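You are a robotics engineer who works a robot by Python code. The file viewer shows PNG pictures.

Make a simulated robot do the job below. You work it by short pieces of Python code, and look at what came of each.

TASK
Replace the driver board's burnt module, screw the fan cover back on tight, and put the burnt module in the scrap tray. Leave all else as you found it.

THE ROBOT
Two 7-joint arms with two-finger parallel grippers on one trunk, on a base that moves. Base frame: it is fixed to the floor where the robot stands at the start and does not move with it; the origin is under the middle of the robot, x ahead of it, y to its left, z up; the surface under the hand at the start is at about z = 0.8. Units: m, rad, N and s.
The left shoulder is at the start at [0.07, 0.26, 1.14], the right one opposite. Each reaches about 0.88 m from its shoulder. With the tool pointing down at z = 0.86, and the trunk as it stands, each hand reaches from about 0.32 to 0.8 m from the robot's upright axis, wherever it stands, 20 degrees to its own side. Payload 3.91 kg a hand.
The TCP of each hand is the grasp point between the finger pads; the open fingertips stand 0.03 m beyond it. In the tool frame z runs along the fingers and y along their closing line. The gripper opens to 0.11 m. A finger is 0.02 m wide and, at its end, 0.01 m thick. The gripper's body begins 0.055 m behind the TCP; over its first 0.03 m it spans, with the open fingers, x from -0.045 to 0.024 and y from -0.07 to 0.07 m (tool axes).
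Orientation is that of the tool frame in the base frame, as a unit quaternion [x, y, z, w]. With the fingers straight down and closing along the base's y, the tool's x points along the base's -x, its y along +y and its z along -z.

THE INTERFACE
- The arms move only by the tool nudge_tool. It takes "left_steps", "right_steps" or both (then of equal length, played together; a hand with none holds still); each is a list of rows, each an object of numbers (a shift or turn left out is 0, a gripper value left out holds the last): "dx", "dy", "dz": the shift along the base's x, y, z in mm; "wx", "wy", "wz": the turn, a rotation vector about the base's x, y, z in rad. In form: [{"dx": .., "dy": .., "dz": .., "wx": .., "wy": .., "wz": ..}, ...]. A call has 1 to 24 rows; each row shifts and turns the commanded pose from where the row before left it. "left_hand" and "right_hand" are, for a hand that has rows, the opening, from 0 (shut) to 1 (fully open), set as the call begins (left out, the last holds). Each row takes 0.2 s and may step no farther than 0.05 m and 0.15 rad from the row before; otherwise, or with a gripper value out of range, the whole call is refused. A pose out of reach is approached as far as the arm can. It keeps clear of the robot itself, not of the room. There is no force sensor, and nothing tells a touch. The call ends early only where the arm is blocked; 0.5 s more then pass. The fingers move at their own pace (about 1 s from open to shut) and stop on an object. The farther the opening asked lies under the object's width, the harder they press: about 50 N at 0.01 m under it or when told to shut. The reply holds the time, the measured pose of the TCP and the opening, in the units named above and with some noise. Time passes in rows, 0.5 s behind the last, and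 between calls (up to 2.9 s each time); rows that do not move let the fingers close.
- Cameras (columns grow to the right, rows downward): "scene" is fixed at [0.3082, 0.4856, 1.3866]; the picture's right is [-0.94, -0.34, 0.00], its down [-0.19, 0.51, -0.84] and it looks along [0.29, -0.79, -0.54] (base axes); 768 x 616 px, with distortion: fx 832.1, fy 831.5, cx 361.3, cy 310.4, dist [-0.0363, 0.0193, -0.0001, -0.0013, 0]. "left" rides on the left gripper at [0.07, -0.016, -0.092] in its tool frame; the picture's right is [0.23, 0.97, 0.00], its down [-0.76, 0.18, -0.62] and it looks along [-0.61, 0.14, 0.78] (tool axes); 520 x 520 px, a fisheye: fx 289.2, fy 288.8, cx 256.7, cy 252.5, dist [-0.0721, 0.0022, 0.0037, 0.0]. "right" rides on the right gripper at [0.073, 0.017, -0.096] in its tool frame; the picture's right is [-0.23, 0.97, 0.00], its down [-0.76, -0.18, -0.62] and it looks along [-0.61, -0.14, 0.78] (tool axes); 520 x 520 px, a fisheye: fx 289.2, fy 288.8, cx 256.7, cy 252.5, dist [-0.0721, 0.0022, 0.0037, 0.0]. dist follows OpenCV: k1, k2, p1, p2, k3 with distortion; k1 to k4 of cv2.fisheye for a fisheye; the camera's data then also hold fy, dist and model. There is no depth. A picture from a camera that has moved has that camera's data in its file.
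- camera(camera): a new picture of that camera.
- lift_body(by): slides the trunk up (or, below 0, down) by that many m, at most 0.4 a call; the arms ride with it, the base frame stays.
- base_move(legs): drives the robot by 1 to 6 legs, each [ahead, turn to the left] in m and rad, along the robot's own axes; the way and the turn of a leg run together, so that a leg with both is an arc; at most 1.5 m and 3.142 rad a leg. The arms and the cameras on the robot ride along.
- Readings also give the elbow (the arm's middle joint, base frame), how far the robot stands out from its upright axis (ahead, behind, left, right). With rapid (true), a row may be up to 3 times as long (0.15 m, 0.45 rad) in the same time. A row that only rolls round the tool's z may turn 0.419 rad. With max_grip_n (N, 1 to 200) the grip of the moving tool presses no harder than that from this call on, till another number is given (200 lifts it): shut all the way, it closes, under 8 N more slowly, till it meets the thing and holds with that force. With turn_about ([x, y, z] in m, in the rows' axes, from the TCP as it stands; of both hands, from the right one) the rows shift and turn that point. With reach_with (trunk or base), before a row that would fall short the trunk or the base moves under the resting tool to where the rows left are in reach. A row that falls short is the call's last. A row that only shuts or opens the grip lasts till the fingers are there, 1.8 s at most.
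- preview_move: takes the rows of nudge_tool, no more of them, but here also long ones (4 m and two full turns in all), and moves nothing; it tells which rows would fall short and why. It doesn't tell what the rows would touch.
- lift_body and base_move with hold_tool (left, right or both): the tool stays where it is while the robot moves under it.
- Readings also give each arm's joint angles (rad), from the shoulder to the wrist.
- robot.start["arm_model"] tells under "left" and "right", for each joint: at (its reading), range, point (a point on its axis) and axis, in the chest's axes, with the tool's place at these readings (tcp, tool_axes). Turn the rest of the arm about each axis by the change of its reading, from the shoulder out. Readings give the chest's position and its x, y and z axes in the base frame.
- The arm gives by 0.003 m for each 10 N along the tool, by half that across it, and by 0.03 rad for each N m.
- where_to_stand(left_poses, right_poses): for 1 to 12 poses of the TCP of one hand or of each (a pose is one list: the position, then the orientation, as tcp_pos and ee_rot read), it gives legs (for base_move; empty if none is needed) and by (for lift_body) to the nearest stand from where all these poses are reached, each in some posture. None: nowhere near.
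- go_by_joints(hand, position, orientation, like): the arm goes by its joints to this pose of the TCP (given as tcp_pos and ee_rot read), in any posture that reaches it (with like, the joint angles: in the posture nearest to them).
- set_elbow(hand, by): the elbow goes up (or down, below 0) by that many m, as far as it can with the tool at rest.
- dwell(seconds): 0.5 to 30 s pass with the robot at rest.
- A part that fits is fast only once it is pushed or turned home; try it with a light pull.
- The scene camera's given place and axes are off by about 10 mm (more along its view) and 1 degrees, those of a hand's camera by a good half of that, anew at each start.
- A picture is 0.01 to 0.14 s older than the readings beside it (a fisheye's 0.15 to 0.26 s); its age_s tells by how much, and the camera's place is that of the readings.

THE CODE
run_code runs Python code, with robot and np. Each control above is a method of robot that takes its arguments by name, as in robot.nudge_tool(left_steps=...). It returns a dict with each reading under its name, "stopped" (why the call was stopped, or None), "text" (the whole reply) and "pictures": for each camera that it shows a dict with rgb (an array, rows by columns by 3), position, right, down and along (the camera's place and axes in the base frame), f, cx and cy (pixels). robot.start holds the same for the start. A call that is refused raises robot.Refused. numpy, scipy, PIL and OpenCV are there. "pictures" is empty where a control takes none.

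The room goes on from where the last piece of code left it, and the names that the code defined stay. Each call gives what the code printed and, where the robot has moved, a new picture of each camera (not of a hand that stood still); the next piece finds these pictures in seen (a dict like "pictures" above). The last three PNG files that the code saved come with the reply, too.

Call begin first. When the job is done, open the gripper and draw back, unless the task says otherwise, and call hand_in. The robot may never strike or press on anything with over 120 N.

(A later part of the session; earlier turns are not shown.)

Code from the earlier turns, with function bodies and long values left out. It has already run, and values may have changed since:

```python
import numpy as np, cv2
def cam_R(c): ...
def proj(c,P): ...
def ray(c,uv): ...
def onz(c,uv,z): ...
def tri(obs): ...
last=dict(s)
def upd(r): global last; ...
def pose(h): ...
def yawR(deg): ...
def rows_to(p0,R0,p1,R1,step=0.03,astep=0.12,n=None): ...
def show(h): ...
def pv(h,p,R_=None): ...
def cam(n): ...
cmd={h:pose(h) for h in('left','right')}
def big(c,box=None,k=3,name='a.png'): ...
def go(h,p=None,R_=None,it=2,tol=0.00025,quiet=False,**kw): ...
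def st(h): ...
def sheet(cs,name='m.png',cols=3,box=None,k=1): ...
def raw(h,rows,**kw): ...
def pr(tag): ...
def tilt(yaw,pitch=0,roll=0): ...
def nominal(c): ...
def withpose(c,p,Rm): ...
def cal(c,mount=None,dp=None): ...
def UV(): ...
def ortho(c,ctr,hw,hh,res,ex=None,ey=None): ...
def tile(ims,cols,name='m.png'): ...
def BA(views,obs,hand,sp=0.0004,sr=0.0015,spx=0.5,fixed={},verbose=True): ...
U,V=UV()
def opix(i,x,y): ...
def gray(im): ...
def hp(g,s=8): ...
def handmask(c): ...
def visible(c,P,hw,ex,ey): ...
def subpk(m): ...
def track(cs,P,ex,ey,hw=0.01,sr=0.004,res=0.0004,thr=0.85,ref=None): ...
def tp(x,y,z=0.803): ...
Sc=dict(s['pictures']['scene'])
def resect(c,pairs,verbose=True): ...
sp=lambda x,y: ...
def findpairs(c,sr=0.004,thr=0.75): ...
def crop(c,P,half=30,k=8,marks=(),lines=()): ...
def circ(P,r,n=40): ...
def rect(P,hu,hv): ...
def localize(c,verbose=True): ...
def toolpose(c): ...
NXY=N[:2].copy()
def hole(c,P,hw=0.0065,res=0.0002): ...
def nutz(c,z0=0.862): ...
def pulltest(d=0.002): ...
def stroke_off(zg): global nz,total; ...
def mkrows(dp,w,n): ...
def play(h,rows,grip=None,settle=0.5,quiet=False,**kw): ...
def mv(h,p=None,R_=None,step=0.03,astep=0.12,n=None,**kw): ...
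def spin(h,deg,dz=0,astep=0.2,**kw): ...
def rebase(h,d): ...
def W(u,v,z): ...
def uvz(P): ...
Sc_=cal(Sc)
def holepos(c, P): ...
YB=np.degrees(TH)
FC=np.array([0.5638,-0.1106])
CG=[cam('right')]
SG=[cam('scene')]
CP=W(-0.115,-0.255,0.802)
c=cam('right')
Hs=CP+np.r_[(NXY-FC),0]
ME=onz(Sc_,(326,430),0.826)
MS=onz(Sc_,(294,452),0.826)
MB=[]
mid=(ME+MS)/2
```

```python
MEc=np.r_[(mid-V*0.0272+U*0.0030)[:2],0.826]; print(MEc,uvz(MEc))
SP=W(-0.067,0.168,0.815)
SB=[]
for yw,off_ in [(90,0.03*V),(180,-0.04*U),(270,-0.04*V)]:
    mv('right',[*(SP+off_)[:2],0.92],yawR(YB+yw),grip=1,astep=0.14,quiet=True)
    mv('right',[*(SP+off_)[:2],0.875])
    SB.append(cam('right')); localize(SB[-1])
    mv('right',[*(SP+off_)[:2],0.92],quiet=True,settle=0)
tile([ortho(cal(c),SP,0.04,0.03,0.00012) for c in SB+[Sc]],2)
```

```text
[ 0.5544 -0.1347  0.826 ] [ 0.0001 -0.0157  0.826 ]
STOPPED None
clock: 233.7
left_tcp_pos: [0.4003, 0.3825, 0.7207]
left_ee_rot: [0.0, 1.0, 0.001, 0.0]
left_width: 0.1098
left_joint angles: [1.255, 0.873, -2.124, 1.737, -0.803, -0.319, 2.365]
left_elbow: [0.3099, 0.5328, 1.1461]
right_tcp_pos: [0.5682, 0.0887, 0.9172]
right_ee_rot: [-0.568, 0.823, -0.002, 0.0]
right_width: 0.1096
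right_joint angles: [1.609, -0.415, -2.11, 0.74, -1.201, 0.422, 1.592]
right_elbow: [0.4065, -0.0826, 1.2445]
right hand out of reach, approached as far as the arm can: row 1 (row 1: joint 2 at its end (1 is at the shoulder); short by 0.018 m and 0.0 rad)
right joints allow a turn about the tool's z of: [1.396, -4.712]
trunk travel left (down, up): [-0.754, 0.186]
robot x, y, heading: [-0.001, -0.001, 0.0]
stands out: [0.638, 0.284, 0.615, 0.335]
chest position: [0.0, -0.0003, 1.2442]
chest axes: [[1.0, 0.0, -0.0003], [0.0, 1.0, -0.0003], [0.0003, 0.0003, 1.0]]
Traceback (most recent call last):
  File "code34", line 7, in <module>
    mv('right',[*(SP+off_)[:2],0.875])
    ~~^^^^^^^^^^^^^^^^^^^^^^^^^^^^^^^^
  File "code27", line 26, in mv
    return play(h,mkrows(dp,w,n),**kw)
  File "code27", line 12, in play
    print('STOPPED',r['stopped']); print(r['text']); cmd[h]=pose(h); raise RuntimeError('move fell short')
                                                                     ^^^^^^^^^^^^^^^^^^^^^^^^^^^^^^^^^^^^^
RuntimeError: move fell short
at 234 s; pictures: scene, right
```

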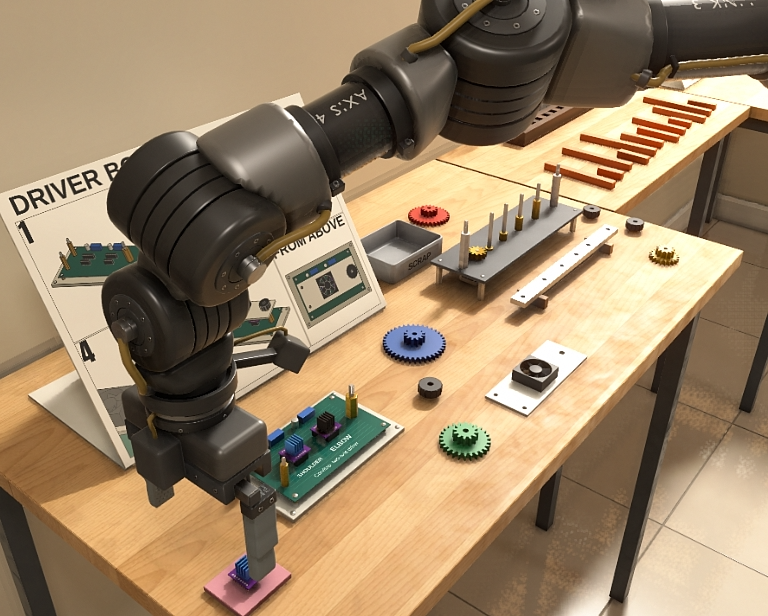

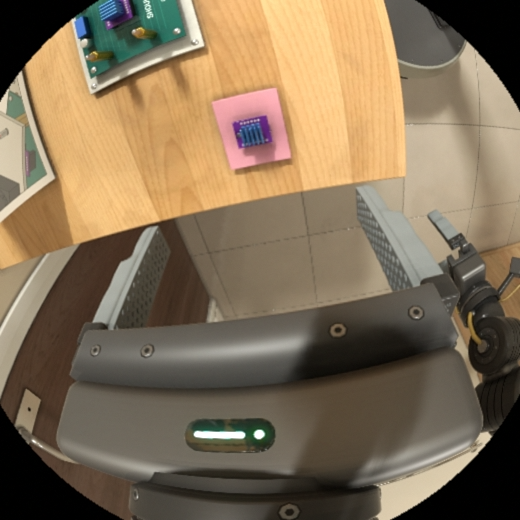

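```python
mv('right',[*(SP-0.01*V)[:2],0.92],yawR(YB+90))
c=cam('right'); localize(c); SB.append(c)
for yw in (90,180,270):
    r=robot.preview_move(right_steps=mkrows(np.r_[SP[:2],0.845]-cmd['right'][0],[0,0,np.radians(yw-90)],4)); print(yw,r['text'])
print(robot.where_to_stand(right_poses=[list(np.r_[SP[:2],0.845])+list(yawR(YB+180).as_quat())])['text'])
```

```text
right p [0.5547 0.051  0.9173] err mm [ 0.5 -0.5 -2.7] rot err [ 0.003 -0.001 -0.007] w 0.1096 q [1.628, -0.236, -1.983, 1.045, -1.218, 0.258, 1.689] t 235.1
localize n 11 med px 0.08 dp [ 0.2 -2.  -1.  -2.3 -4.4 -5.8]
90 every row is in reach
180 every row is in reach
270 every row is in reach
legs: [[0.0, 0.785], [0.1061, 0.0], [0.0, -0.785]]
by: 0.0
at 235 s; pictures: scene, right
```

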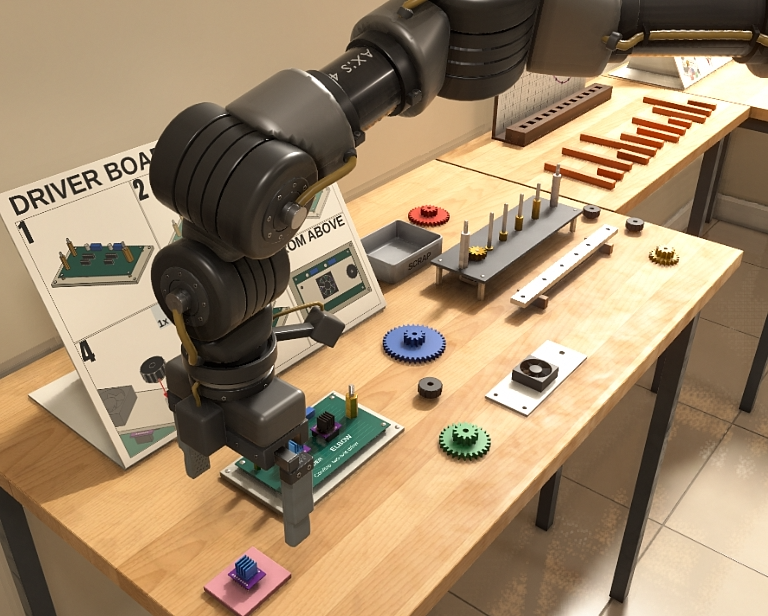

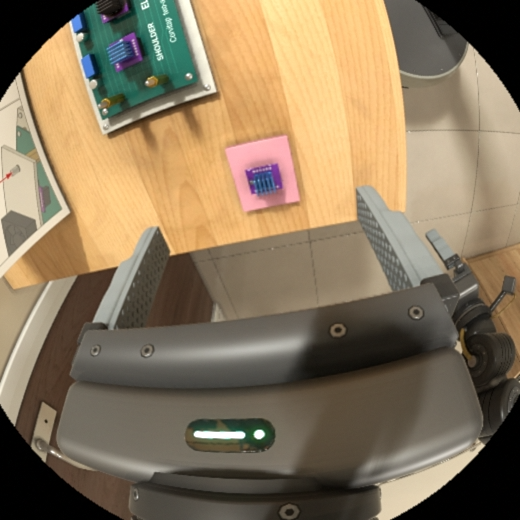

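```python
mv('right',[*(SP-0.05*V)[:2],0.92])
r=upd(robot.lift_body(by=-0.06,hold_tool='right')); print(r['stopped'],last['chest position']); cmd['left']=pose('left')
show('right')
DP=[]
for yw,off_,z in [(90,-0.02*V,0.88),(180,-0.03*U,0.875),(270,-0.04*V,0.875),(330,-0.01*V+0.0*U,0.875)]:
    mv('right',[*(SP+off_)[:2],0.90],yawR(YB+yw),astep=0.14,quiet=True,settle=0)
    mv('right',[*(SP+off_)[:2],z])
    SB.append(cam('right')); localize(SB[-1]); DP.append(SB[-1]['dp'])
tile([ortho(cal(c),SP,0.04,0.03,0.00012) for c in SB+[Sc]],2)
```

```text
right p [0.539  0.0138 0.9193] err mm [-0.8 -0.4 -0.7] rot err [ 0.003 -0.001 -0.007] w 0.1096 q [1.632, -0.103, -1.934, 1.265, -1.23, 0.168, 1.759] t 236.5
None [-0.0008, -0.0002, 1.1864]
right p [0.5393 0.0142 0.919 ] err mm [-0.5  0.  -1. ] rot err [ 0.006 -0.001 -0.007] w 0.1096 q [1.728, -0.086, -1.866, 1.311, -1.307, 0.23, 1.775] t 238.1
right p [0.5521 0.0408 0.8787] err mm [ 1.5 -1.4 -1.3] rot err [ 0.004  0.001 -0.006] w 0.1096 q [1.682, -0.195, -1.984, 1.145, -1.208, 0.278, 1.742] t 240.1
localize n 9 med px 0.09 dp [ 0.2 -2.9 -0.7 -0.6 -3.2 -5.8]
right p [0.5297 0.0704 0.8735] err mm [ 0.  -1.2 -1.5] rot err [-0.002  0.002 -0.003] w 0.1096 q [1.752, -0.293, -2.135, 1.189, -1.051, 0.384, 0.332] t 244.1
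localize n 12 med px 0.07 dp [ 0.4 -2.2 -0.9 -3.4  1.7 -3.3]
right p [0.5437 0.0227 0.8736] err mm [ 0.3 -0.8 -1.4] rot err [-0.005 -0.003 -0.006] w 0.1096 q [1.782, -0.185, -2.173, 1.302, -1.0, 0.358, -1.241] t 248.2
localize n 8 med px 0.1 dp [ -0.2  -1.4  -0.1  -2.1  -7.8 -10.8]
right p [0.5536 0.0496 0.8734] err mm [-0.6 -1.9 -1.6] rot err [-0.004 -0.003  0.002] w 0.1096 q [1.735, -0.262, -2.15, 1.133, -1.059, 0.393, -2.37] t 251.6
localize n 12 med px 0.1 dp [-0.8 -1.9 -0.6 -4.4 -8.9 -1. ]
at 252 s; pictures: scene, right, left, m.png
```

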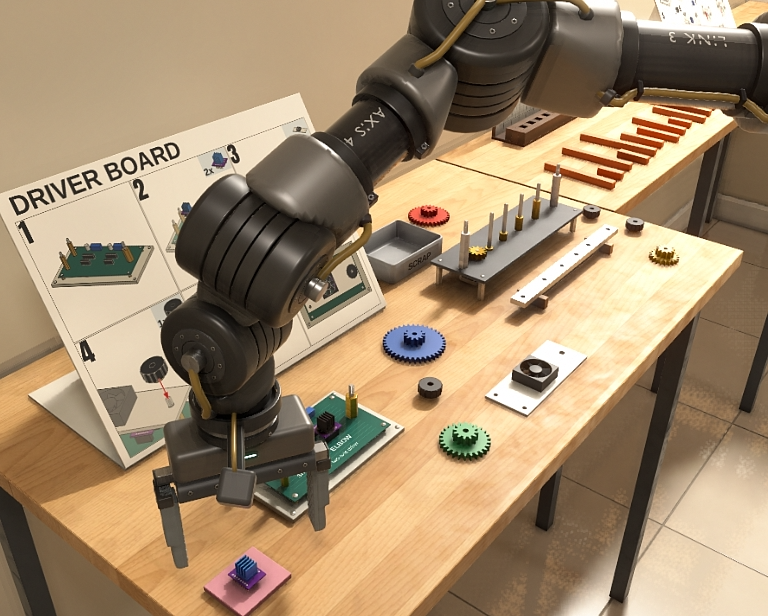

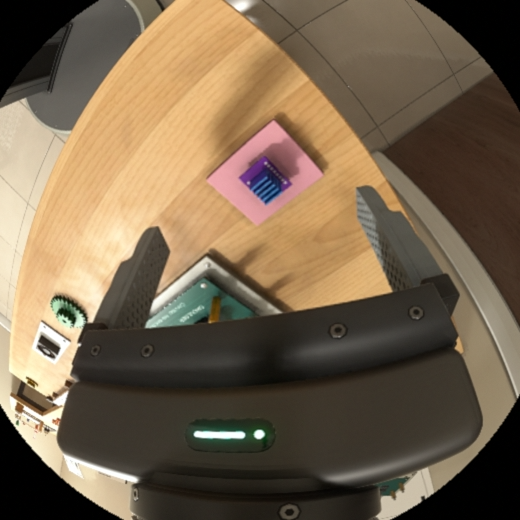

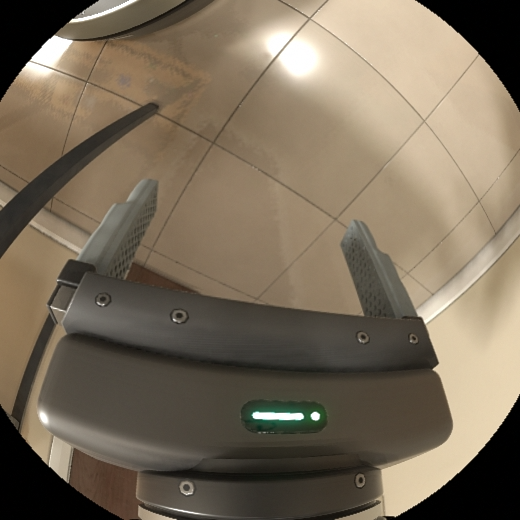

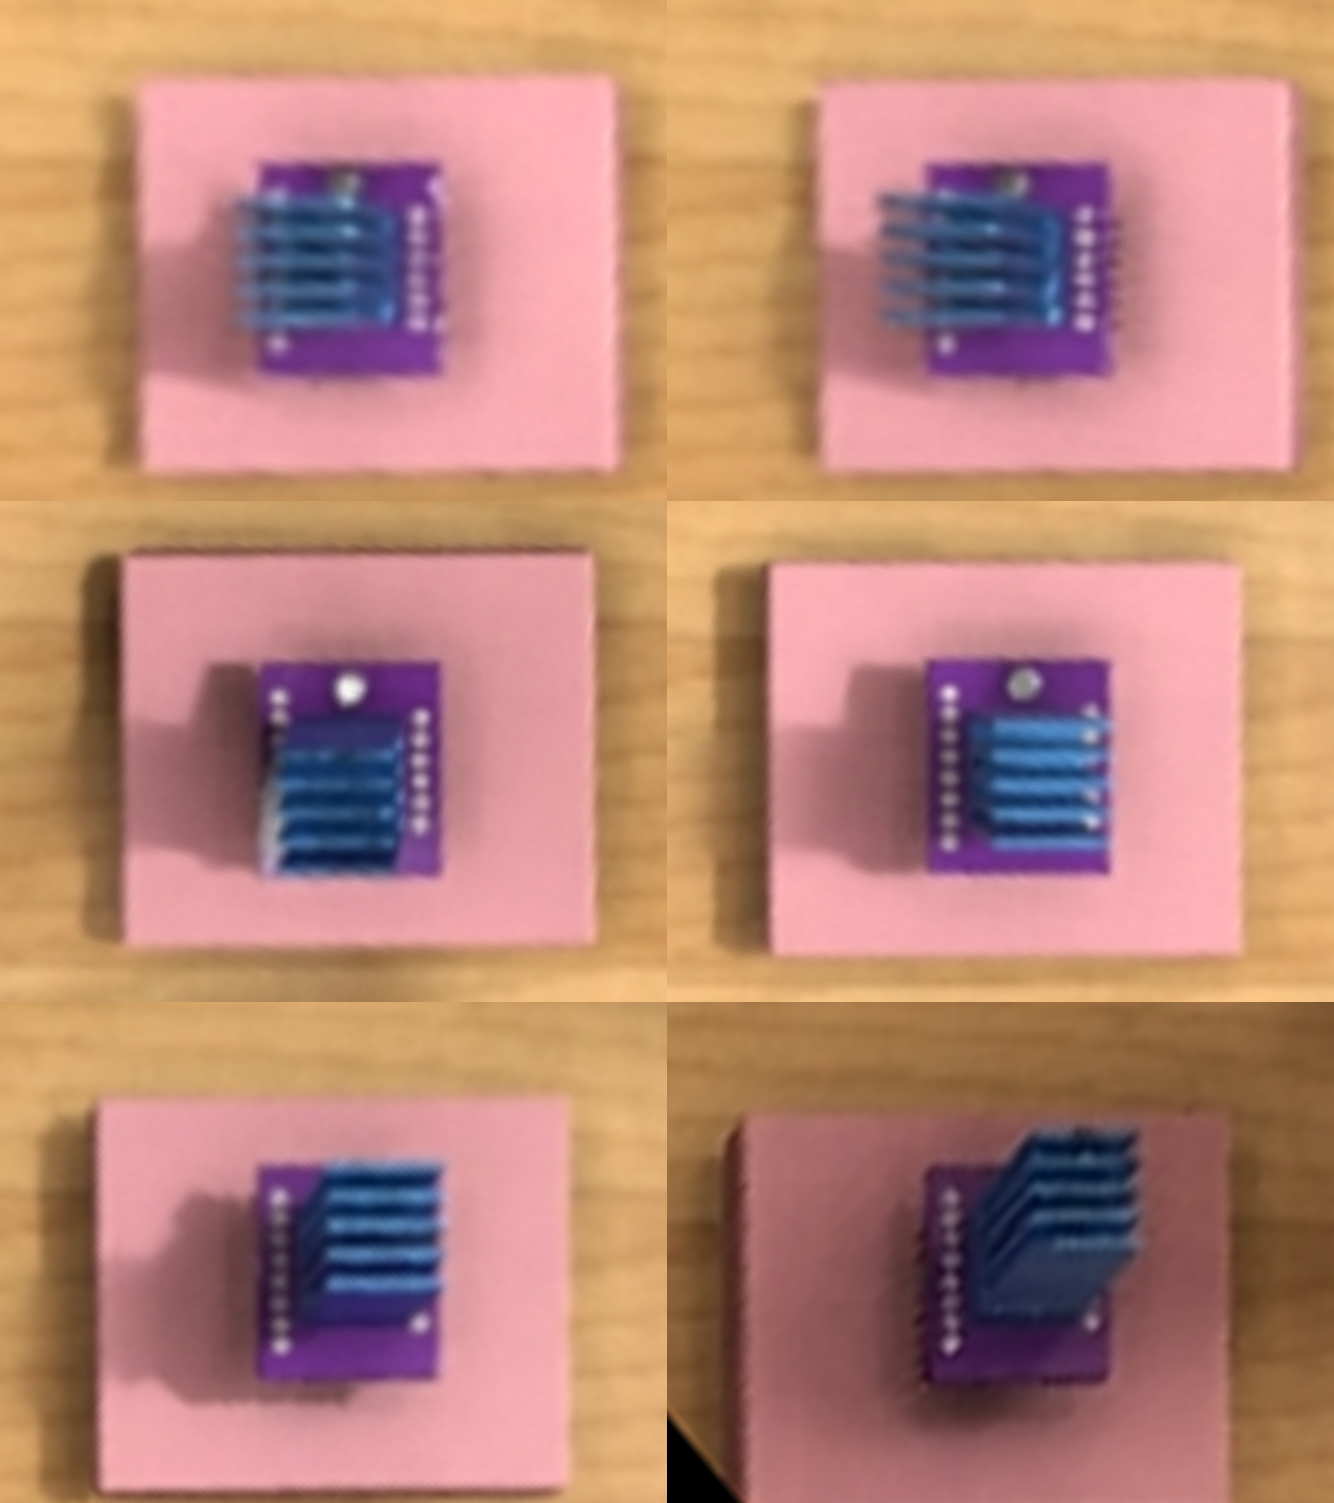

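```python
SPc=np.r_[(SP-V*0.0020-U*0.00225)[:2],0.815]
rebase('right',[0,-0.0018,-0.0005,-0.002,-0.002,-0.004])
mv('right',[*(SP-0.05*V)[:2],0.92],quiet=True,settle=0)
mv('right',[*MEc[:2],0.92],yawR(YB+180),astep=0.14,grip=0.027/0.11)
def align(P,R_,it=2,tol=0.0003):
    """bring the true tool pose (by camera) to P,R_"""
    mv('right',P,R_,quiet=True,step=0.015)
    for i in range(it+1):
        c=cam('right'); localize(c,False); p,Rt=toolpose(c)
        e=np.array(P)-p; w=(R_*Rt.inv()).as_rotvec()
        print('align err mm',np.round(e*1000,2),'mrad',np.round(w*1000,1))
        if i==it or (np.linalg.norm(e[:2])<tol and abs(e[2])<0.0006 and np.linalg.norm(w)<0.005): break
        rebase('right',c['dp']*0.8); mv('right',P,R_,quiet=True)
    return c
c=align(np.r_[MEc[:2],0.878],yawR(YB+180)); cc=cal(c)
tile([crop(cc,MEc+[0,0,0.007],half=50,k=6,lines=[rect(MEc,0.011,0.013),rect(MEc+[0,0,0.014],0.0065,0.0065)]),crop(cal(cam('scene')),MEc+[0,0,0.007],half=50,k=6,lines=[rect(MEc,0.011,0.013),rect(MEc+[0,0,0.014],0.0065,0.0065)])],2)
```

```text
right p [ 0.5544 -0.1349  0.9207] err mm [ 0.  -0.2  0.7] rot err [-0.002  0.002  0.001] w 0.0265 q [1.78, 0.258, -1.953, 1.566, -1.246, 0.206, 0.098] t 257.2
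align err mm [ 0.19 -0.58  0.2 ] mrad [ 1.1 -1.9  2.7]
align err mm [ 0.01 -0.67  0.54] mrad [ 0.5 -1.   2.9]
align err mm [-0.64  0.02 -0.23] mrad [ 0.2 -1.3 -5.6]
at 261 s; pictures: scene, right, m.png
```

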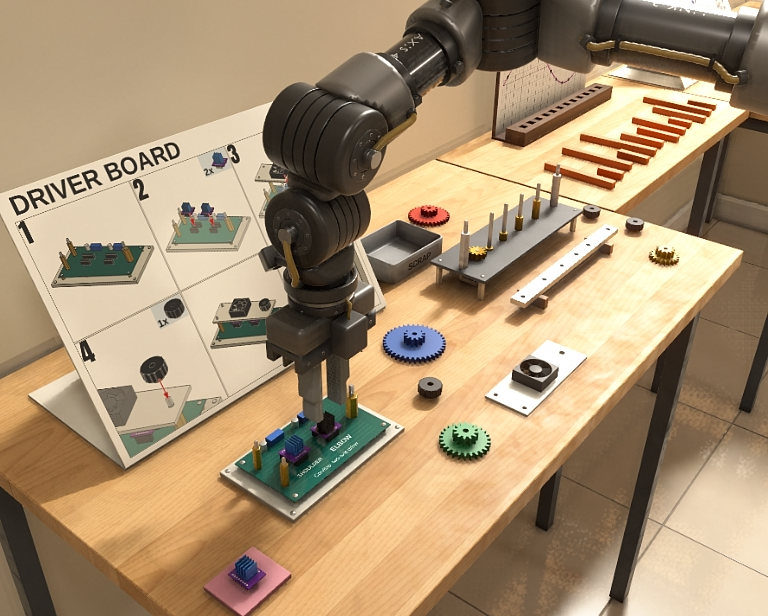

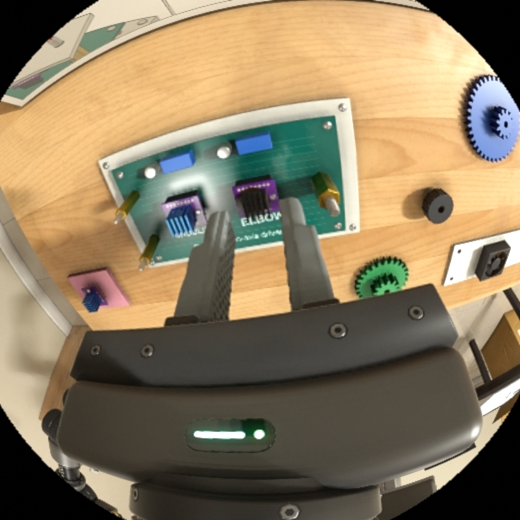

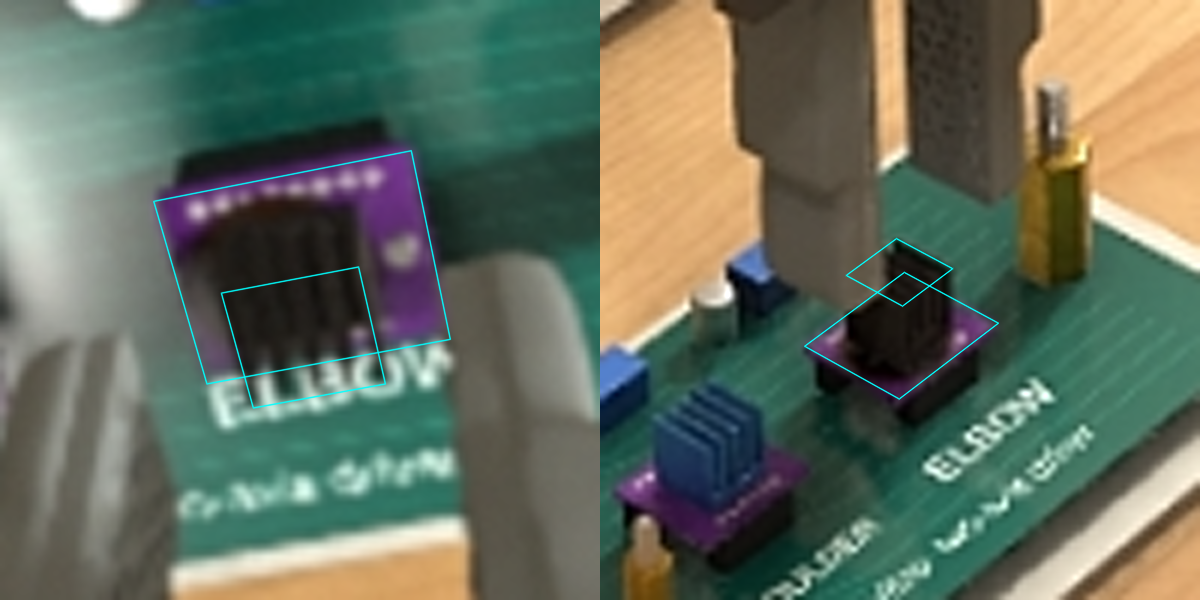

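```python
rebase('right',[0.0003,0,0,0,0,0.002])
mv('right',[*MEc[:2],0.859],yawR(YB+180),step=0.005)
G0=cam('right'); localize(G0)
mv('right',grip=0.0,n=1,max_grip_n=40)
MG=[cam('right')]; localize(MG[-1]); MSs=[cam('scene')]
for dz in (0.002,0.004,0.006,0.008):
    mv('right',[*MEc[:2],0.859+dz],step=0.001)
    MG.append(cam('right')); localize(MG[-1]); MSs.append(cam('scene'))
tile([crop(cal(c),MEc+[0,0,0.004],half=36,k=5,lines=[rect(MEc,0.011,0.013)]) for c in [G0]+MG+[cam('scene')]*0+MSs+[MSs[-1]]],4)
```

```text
right p [ 0.5546 -0.1356  0.8592] err mm [ 0.2 -0.9  0.2] rot err [-0.002  0.002  0.009] w 0.0265 q [1.669, 0.244, -1.991, 1.511, -1.182, 0.119, 0.056] t 262.6
localize n 13 med px 0.18 dp [ 0.6  0.2 -0.2  0.1 -0.3  5.7]
right p [ 0.5545 -0.1355  0.8592] err mm [ 0.1 -0.8  0.2] rot err [-0.002  0.002  0.005] w 0.013 q [1.669, 0.243, -1.991, 1.51, -1.183, 0.119, 0.059] t 264.2
localize n 13 med px 0.13 dp [ 0.5  0.2 -0.1 -0.4  1.5  1.3]
right p [ 0.5545 -0.1358  0.8595] err mm [ 0.1 -1.1 -1.5] rot err [0.001 0.004 0.003] w 0.013 q [1.7, 0.244, -2.018, 1.532, -1.159, 0.145, 0.08] t 265.6
localize n 14 med px 0.17 dp [ 0.5  0.  -1.7  2.   1.   0.8]
right p [ 0.5541 -0.1354  0.8598] err mm [-0.3 -0.7 -3.2] rot err [-0.002  0.002  0.001] w 0.013 q [1.702, 0.243, -2.018, 1.532, -1.162, 0.145, 0.084] t 266.9
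localize n 8 med px 0.11 dp [ 0.3 -0.  -2.9 -1.   0.3 -0.9]
right p [ 0.554  -0.1356  0.8655] err mm [-0.4 -0.9  0.5] rot err [-0.002 -0.002  0.003] w 0.013 q [1.71, 0.244, -2.014, 1.538, -1.168, 0.148, 0.086] t 268.8
localize n 15 med px 0.13 dp [ 0.3 -0.3  0.3 -0.8  0.3 -0.6]
right p [ 0.5557 -0.1357  0.8667] err mm [ 1.3 -1.  -0.3] rot err [-0.004  0.001  0.005] w 0.013 q [1.712, 0.244, -2.012, 1.534, -1.171, 0.154, 0.082] t 271.0
localize n 15 med px 0.09 dp [ 0.7 -0.7 -0.5  0.1  2.3 -0.5]
at 271 s; pictures: scene, right, m.png
```

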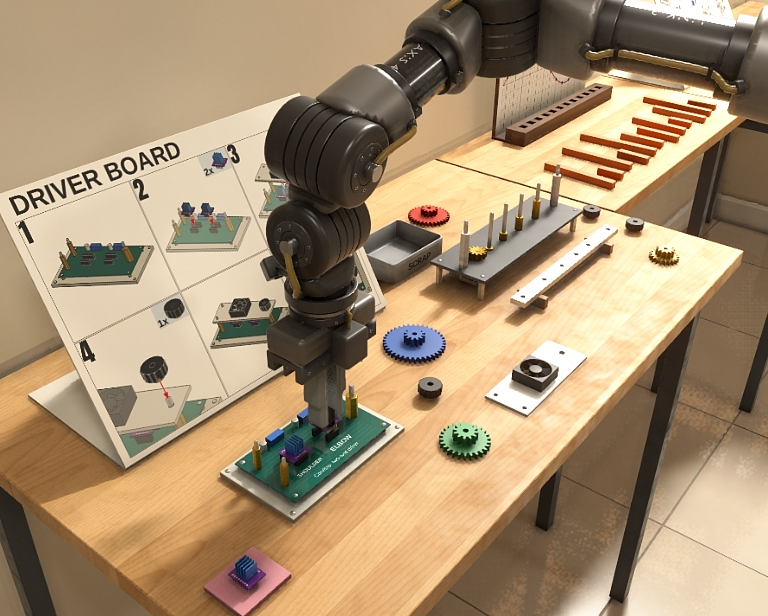

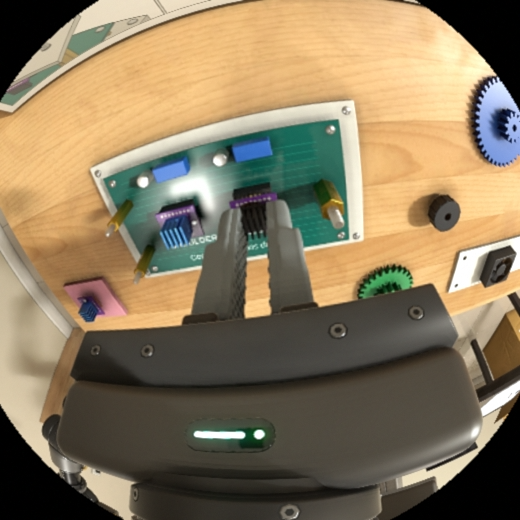

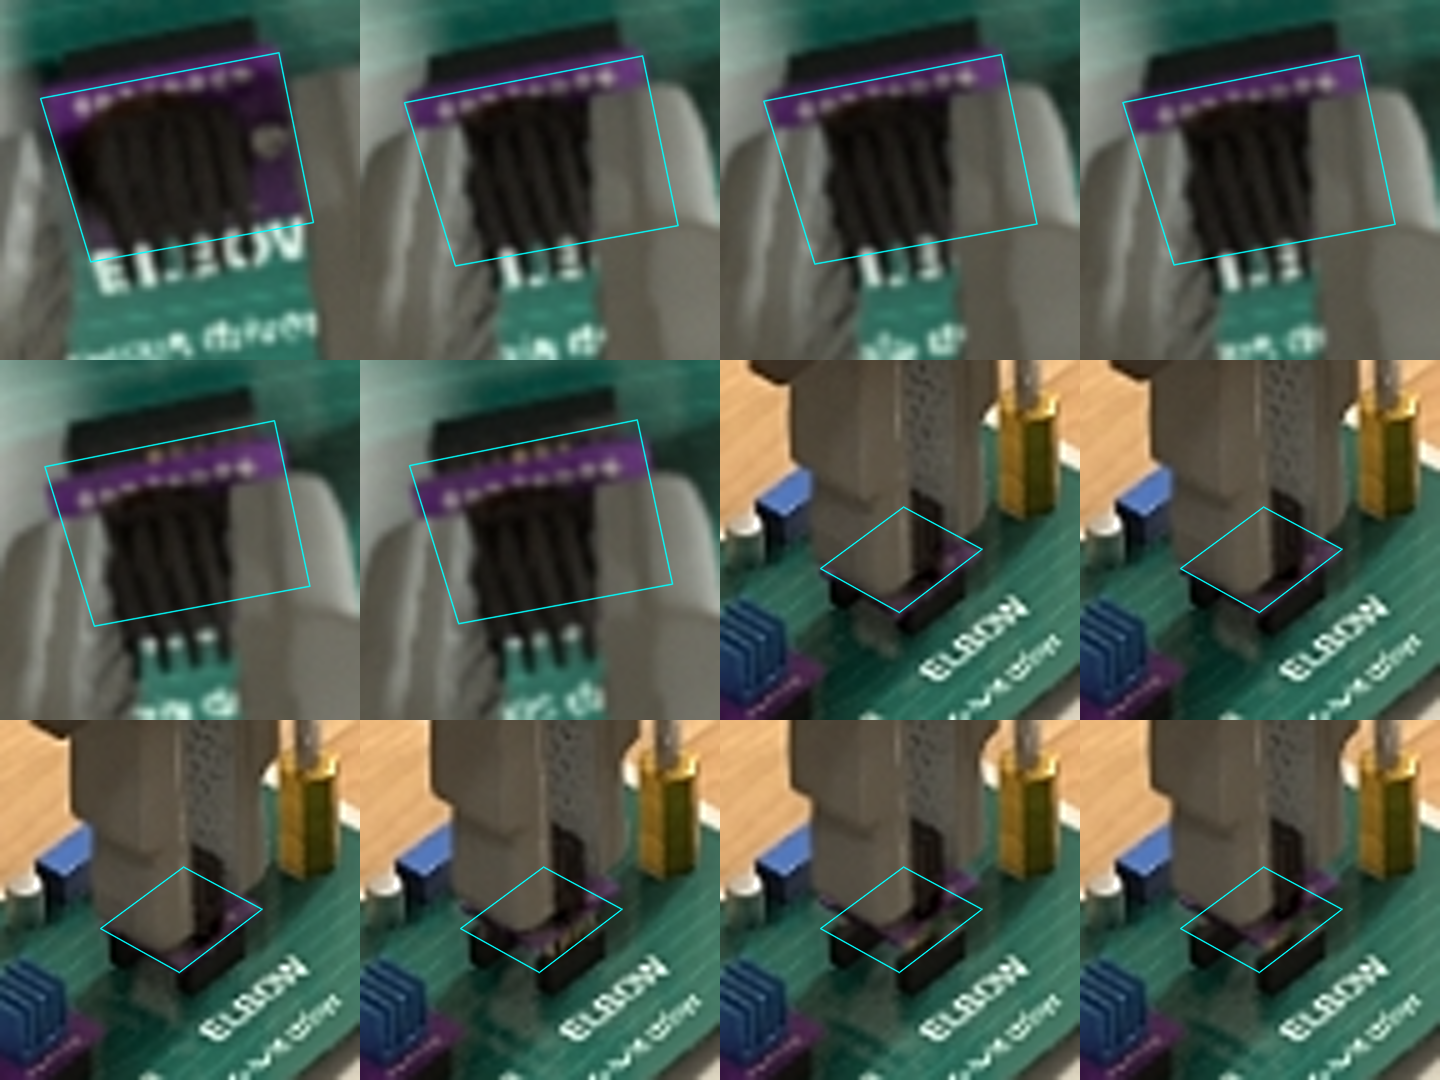

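```python
for dz in (0.012,0.022):
    mv('right',[*MEc[:2],0.859+dz],step=0.003)
    MG.append(cam('right')); localize(MG[-1]); MSs.append(cam('scene'))
mv('right',[*MEc[:2],0.93],step=0.02)
mv('right',W(-0.02,-0.16,0.98),yawR(YB+90),astep=0.14)
Sx=cam('scene')
mv('right',W(0.04,-0.34,0.98))
T1=cam('right')
mv('right',W(0.10,-0.37,0.99))
T2=cam('right')
ctr=W(0.16,-0.40,0.83)
tile([ortho(cal(c),ctr,0.14,0.12,0.0004) for c in (T1,T2,Sc)],3,'a.png')
tile([crop(cal(Sx),MEc,half=40,k=8),crop(cal(MG[-1]),MEc,half=40,k=8)],2)
```

```text
right p [ 0.5552 -0.1358  0.8701] err mm [ 0.8 -1.1 -0.9] rot err [-0.004  0.001  0.005] w 0.013 q [1.721, 0.244, -2.007, 1.541, -1.178, 0.159, 0.087] t 273.0
localize n 16 med px 0.11 dp [-0.1  0.3  0.1 -0.1  2.  -0.6]
right p [ 0.5548 -0.1335  0.8806] err mm [ 0.4  1.2 -0.4] rot err [-0.004  0.001  0.003] w 0.013 q [1.737, 0.248, -1.998, 1.55, -1.19, 0.171, 0.093] t 274.5
localize n 19 med px 0.07 dp [-0.1  0.1 -0.1 -0.1  3.  -0.8]
right p [ 0.5539 -0.1342  0.9316] err mm [-0.5  0.5  1.6] rot err [-0.004  0.001  0.003] w 0.013 q [1.82, 0.262, -1.955, 1.581, -1.253, 0.239, 0.103] t 276.1
right p [ 0.4838 -0.2617  0.9792] err mm [-0.1  0.5 -0.8] rot err [-0.003  0.001  0.006] w 0.013 q [2.026, 0.625, -2.042, 2.005, -1.246, 0.251, 1.695] t 279.5
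right p [ 0.4742 -0.451   0.9793] err mm [-1.1  0.7 -0.7] rot err [-0.003  0.001  0.006] w 0.013 q [2.143, 1.002, -2.21, 1.847, -1.354, 0.244, 1.136] t 282.1
right p [ 0.5209 -0.5026  0.99  ] err mm [ 0.4 -1.3  0. ] rot err [-0.003  0.001  0.006] w 0.013 q [2.115, 0.941, -2.244, 1.52, -1.368, 0.318, 0.867] t 283.6
at 284 s; pictures: scene, right, m.png
```

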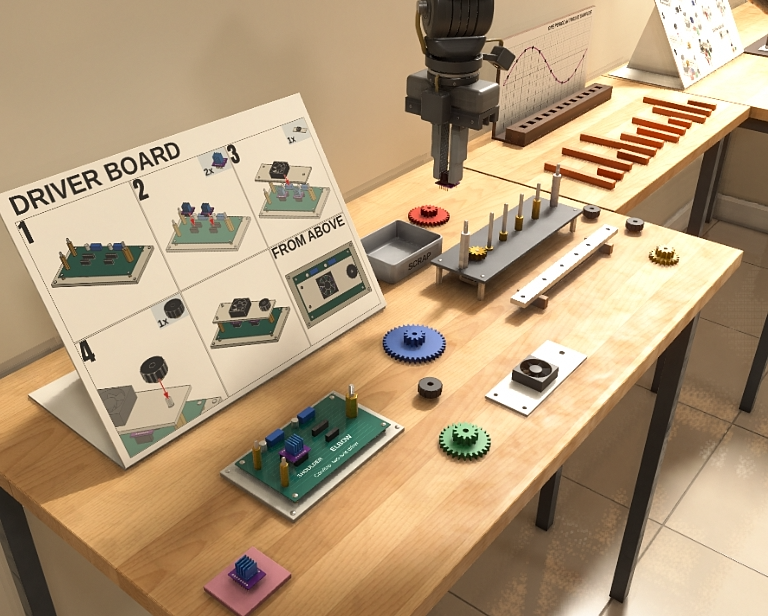

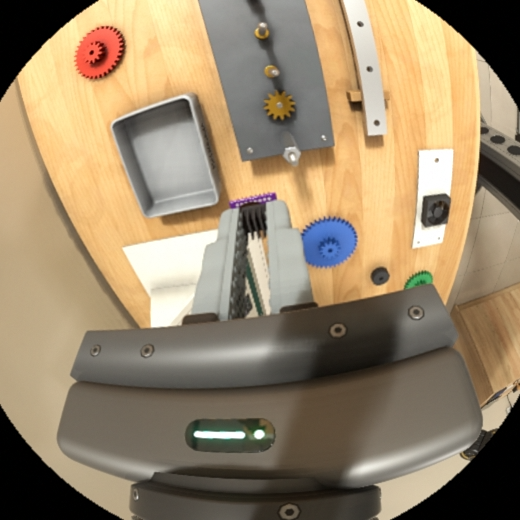

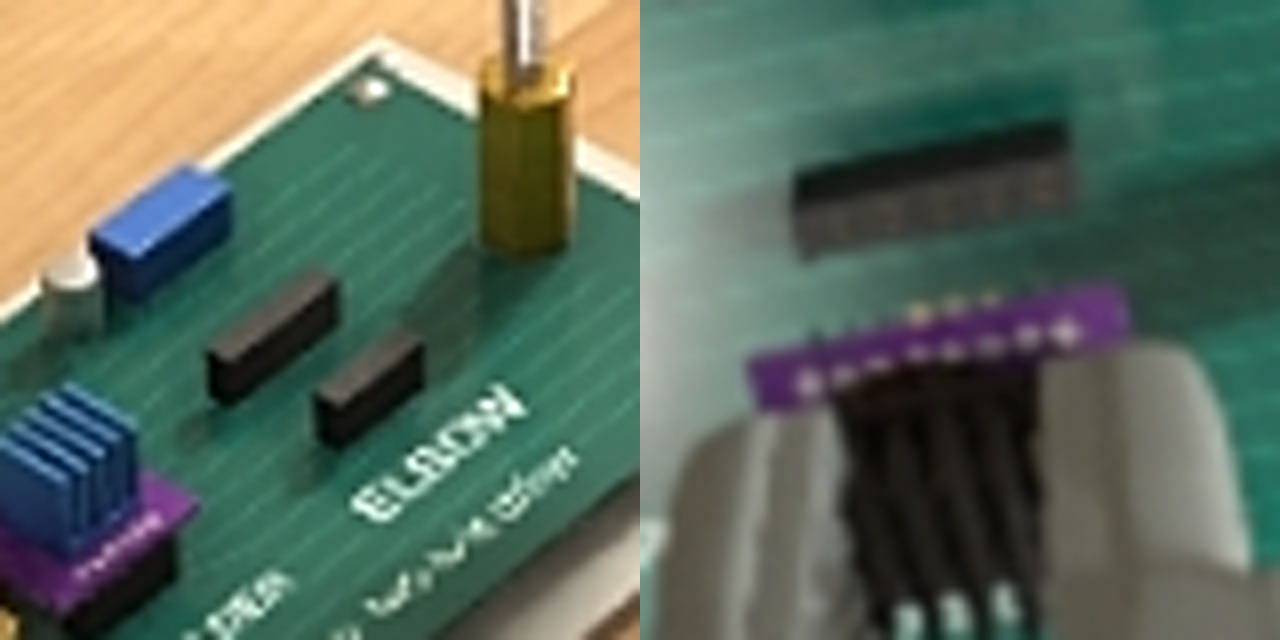

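```python
tile([ortho(cal(c),ctr,0.12,0.12,0.0004) for c in (T1,T2,Sc)],3,'tray.png')
print('post top',uvz(tri([(cal(T2),(292,156)),(Sc_,(465,219))])[0]))
print('sheet top right',uvz(onz(Sc_,(299,94),1.04)),'bottom right',uvz(onz(Sc_,(386,307),0.803)))
```

```text
post top [ 0.0735 -0.3811  0.9057]
sheet top right [ 0.3189 -0.3274  1.04  ] bottom right [ 0.1206 -0.2707  0.803 ]
at 284 s; pictures: tray.png
```

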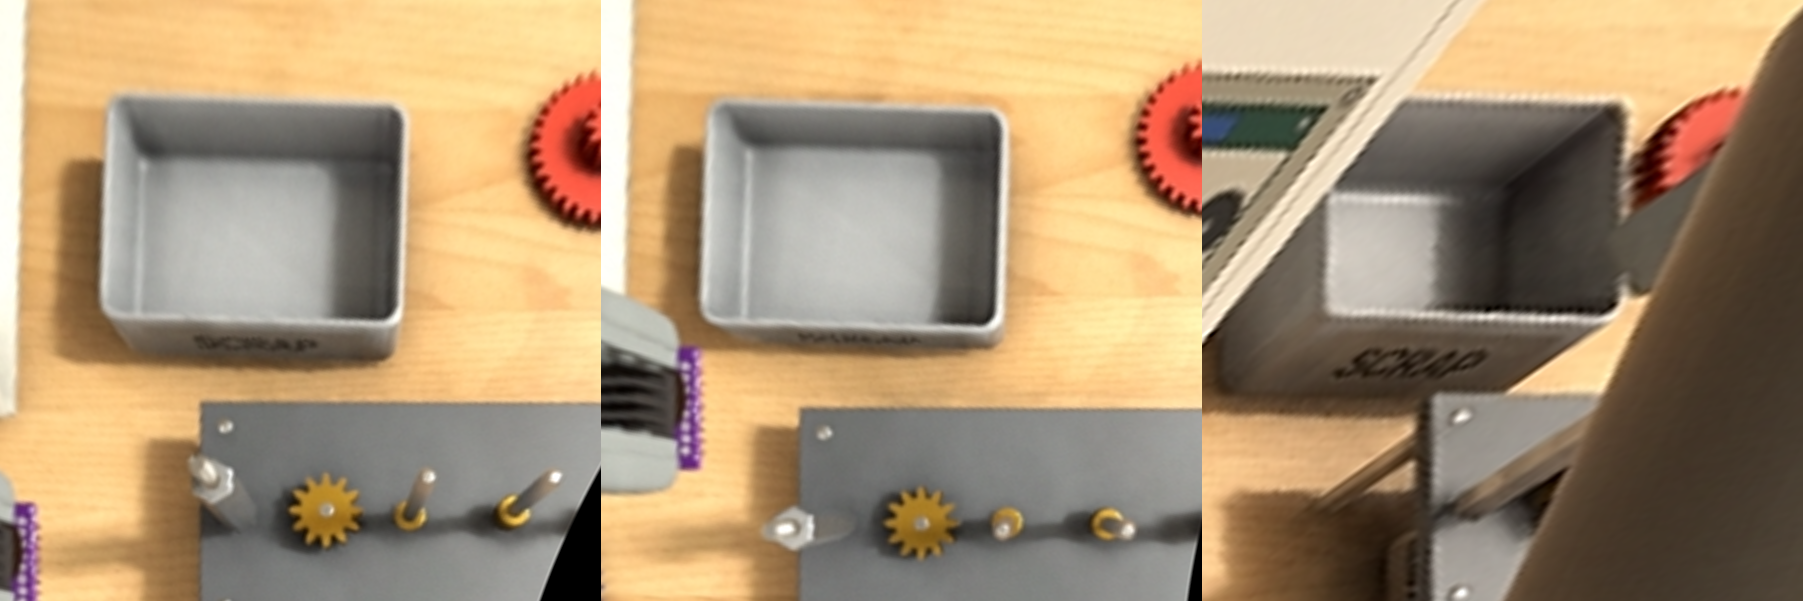

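```python
TP=W(0.195,-0.387,0.99)
rows=mkrows(TP-cmd['right'][0],[0,0,0],2)+mkrows([0,0,0.846-0.99],[0,0,0],3)
t=robot.preview_move(right_steps=rows)['text']; print(t)
if 'every row' in t:
    mv('right',TP); mv('right',[*TP[:2],0.90],step=0.02)
```

```text
every row is in reach
right p [ 0.6045 -0.5518  0.9901] err mm [ 1.4 -0.6  0.1] rot err [-0.003 -0.002  0.007] w 0.013 q [1.955, 0.667, -2.412, 0.848, -1.312, 0.611, 0.496] t 285.4
right p [ 0.6021 -0.5509  0.8997] err mm [-1.   0.3 -0.3] rot err [-0.002 -0.001  0.007] w 0.013 q [1.777, 0.703, -2.325, 0.864, -1.176, 0.51, 0.565] t 287.4
at 287 s; pictures: scene, right
```

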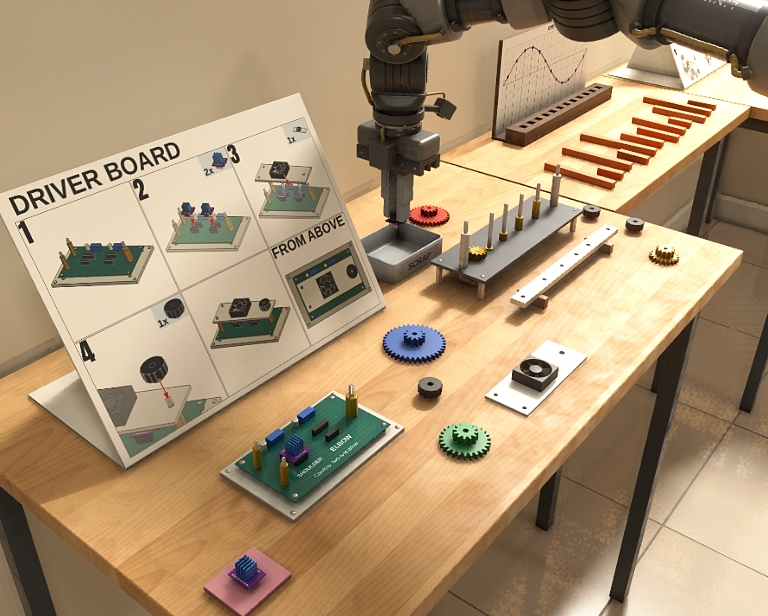

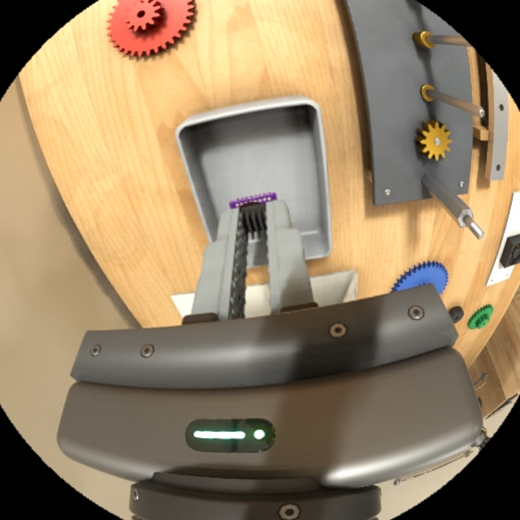

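```python
mv('right',[*TP[:2],0.852],step=0.012)
mv('right',[*TP[:2],0.8445],step=0.002)
a1=cam('right')
mv('right',grip=0.028/0.11,n=1)
a2=cam('right')
mv('right',[*TP[:2],0.87],step=0.008,quiet=True)
mv('right',[*TP[:2],0.99],step=0.025)
a3=cam('right')
tile([crop(cal(c),np.r_[TP[:2],0.815],half=50,k=5) for c in (a1,a2,a3)],3,'tray2.png')
```

```text
right p [ 0.6039 -0.5509  0.8518] err mm [ 0.8  0.3 -0.2] rot err [-0.002 -0.001  0.007] w 0.013 q [1.667, 0.698, -2.265, 0.81, -1.133, 0.475, 0.553] t 289.2
right p [ 0.6018 -0.551   0.8458] err mm [-1.3  0.2  1.3] rot err [-0.003 -0.002  0.007] w 0.013 q [1.649, 0.7, -2.222, 0.791, -1.161, 0.452, 0.529] t 290.7
right p [ 0.6024 -0.5512  0.8442] err mm [-0.7 -0.  -0.3] rot err [-0.003 -0.002  0.007] w 0.0279 q [1.646, 0.7, -2.22, 0.792, -1.157, 0.45, 0.531] t 291.8
right p [ 0.6027 -0.5504  0.9907] err mm [-0.4  0.8  0.7] rot err [-0.003 -0.002  0.007] w 0.0279 q [1.909, 0.677, -2.274, 0.782, -1.414, 0.522, 0.414] t 295.3
at 295 s; pictures: scene, right, tray2.png
```

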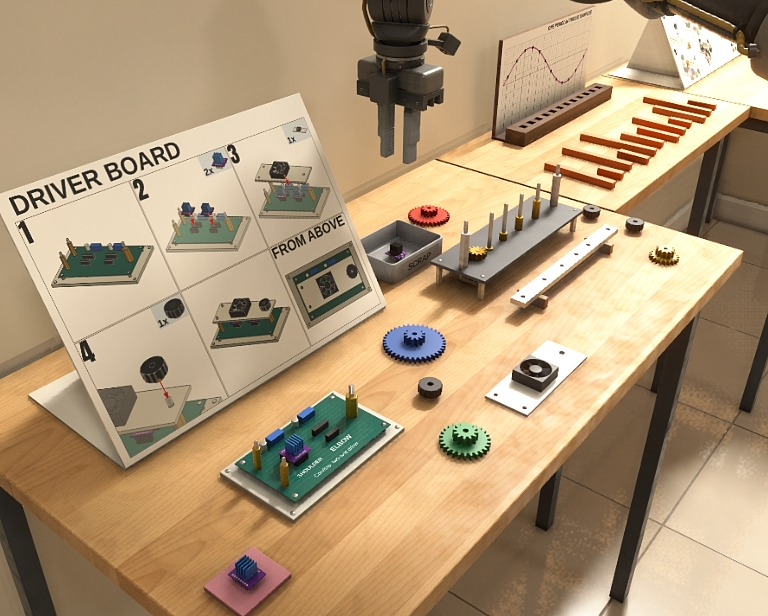

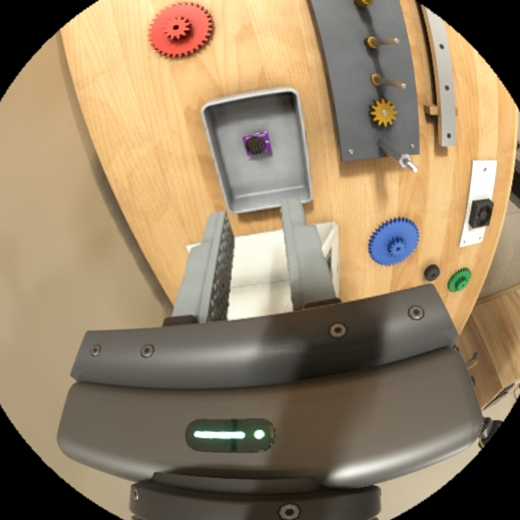

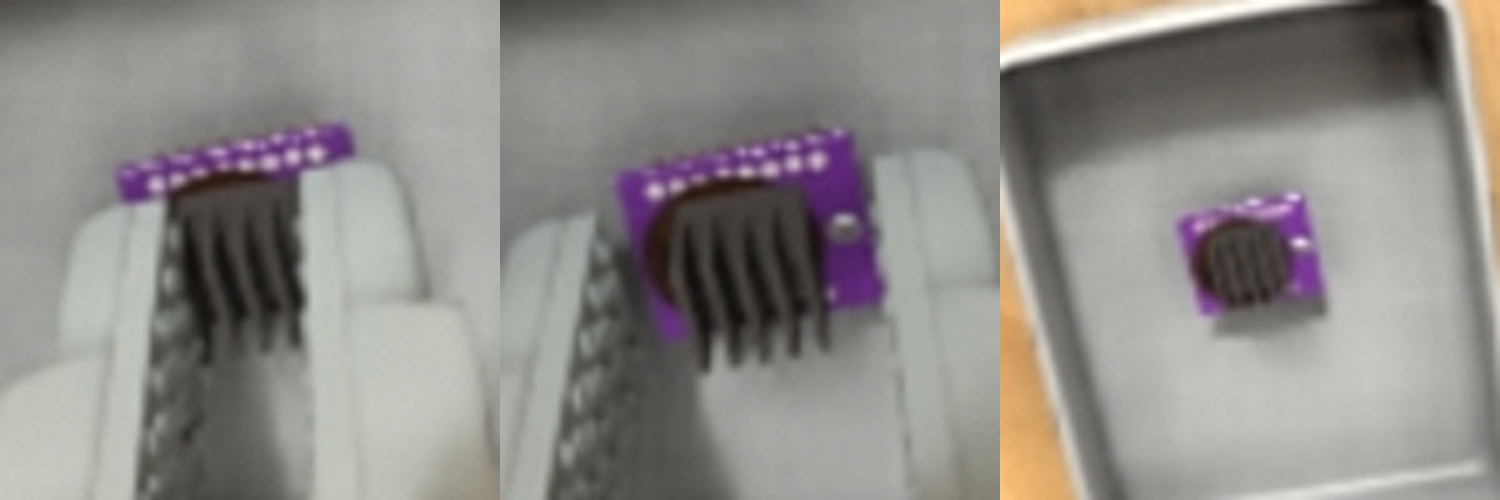

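```python
mv('right',W(0.06,-0.36,0.99),quiet=True,settle=0)
mv('right',W(-0.03,-0.16,0.97),quiet=True,settle=0)
mv('right',W(-0.06,-0.02,0.92),yawR(YB+180),astep=0.14,quiet=True)
mv('right',W(-0.065,-0.02,0.87))
K1=cam('right'); localize(K1)
mv('right',W(-0.065,0.0,0.915),quiet=True,settle=0)
mv('right',[*SPc[:2],0.90],yawR(YB+270),astep=0.14,grip=0.027/0.11)
c=align(np.r_[SPc[:2],0.868],yawR(YB+270),it=1); cc=cal(c)
ln=[rect(SPc,0.013,0.011),rect(SPc+[0,0,0.014],0.0065,0.0065)]
tile([crop(cc,SPc+[0,0,0.007],half=50,k=6,lines=ln),crop(cal(cam('scene')),SPc+[0,0,0.007],half=50,k=6,lines=ln),ortho(cal(K1),MEc-[0,0,0.002],0.02995,0.02995,0.0001)[:600,:600]],3,'sp.png')
```

```text
right p [ 0.4918 -0.1154  0.8699] err mm [-0.3 -0.  -0.1] rot err [-0.002 -0.002  0.005] w 0.0279 q [1.792, 0.211, -2.122, 1.806, -1.037, 0.098, 0.353] t 303.6
localize: only 4
right p [0.5558 0.0615 0.9006] err mm [0.9 1.7 0.6] rot err [0.001 0.003 0.004] w 0.0279 q [1.805, -0.288, -2.176, 1.131, -1.031, 0.478, -1.295] t 307.9
align err mm [0.68 1.4  0.52] mrad [-1.2 -0.5  1.2]
align err mm [-0.01  1.12  0.07] mrad [-0.5  0.9  1.5]
at 311 s; pictures: scene, right, sp.png
```

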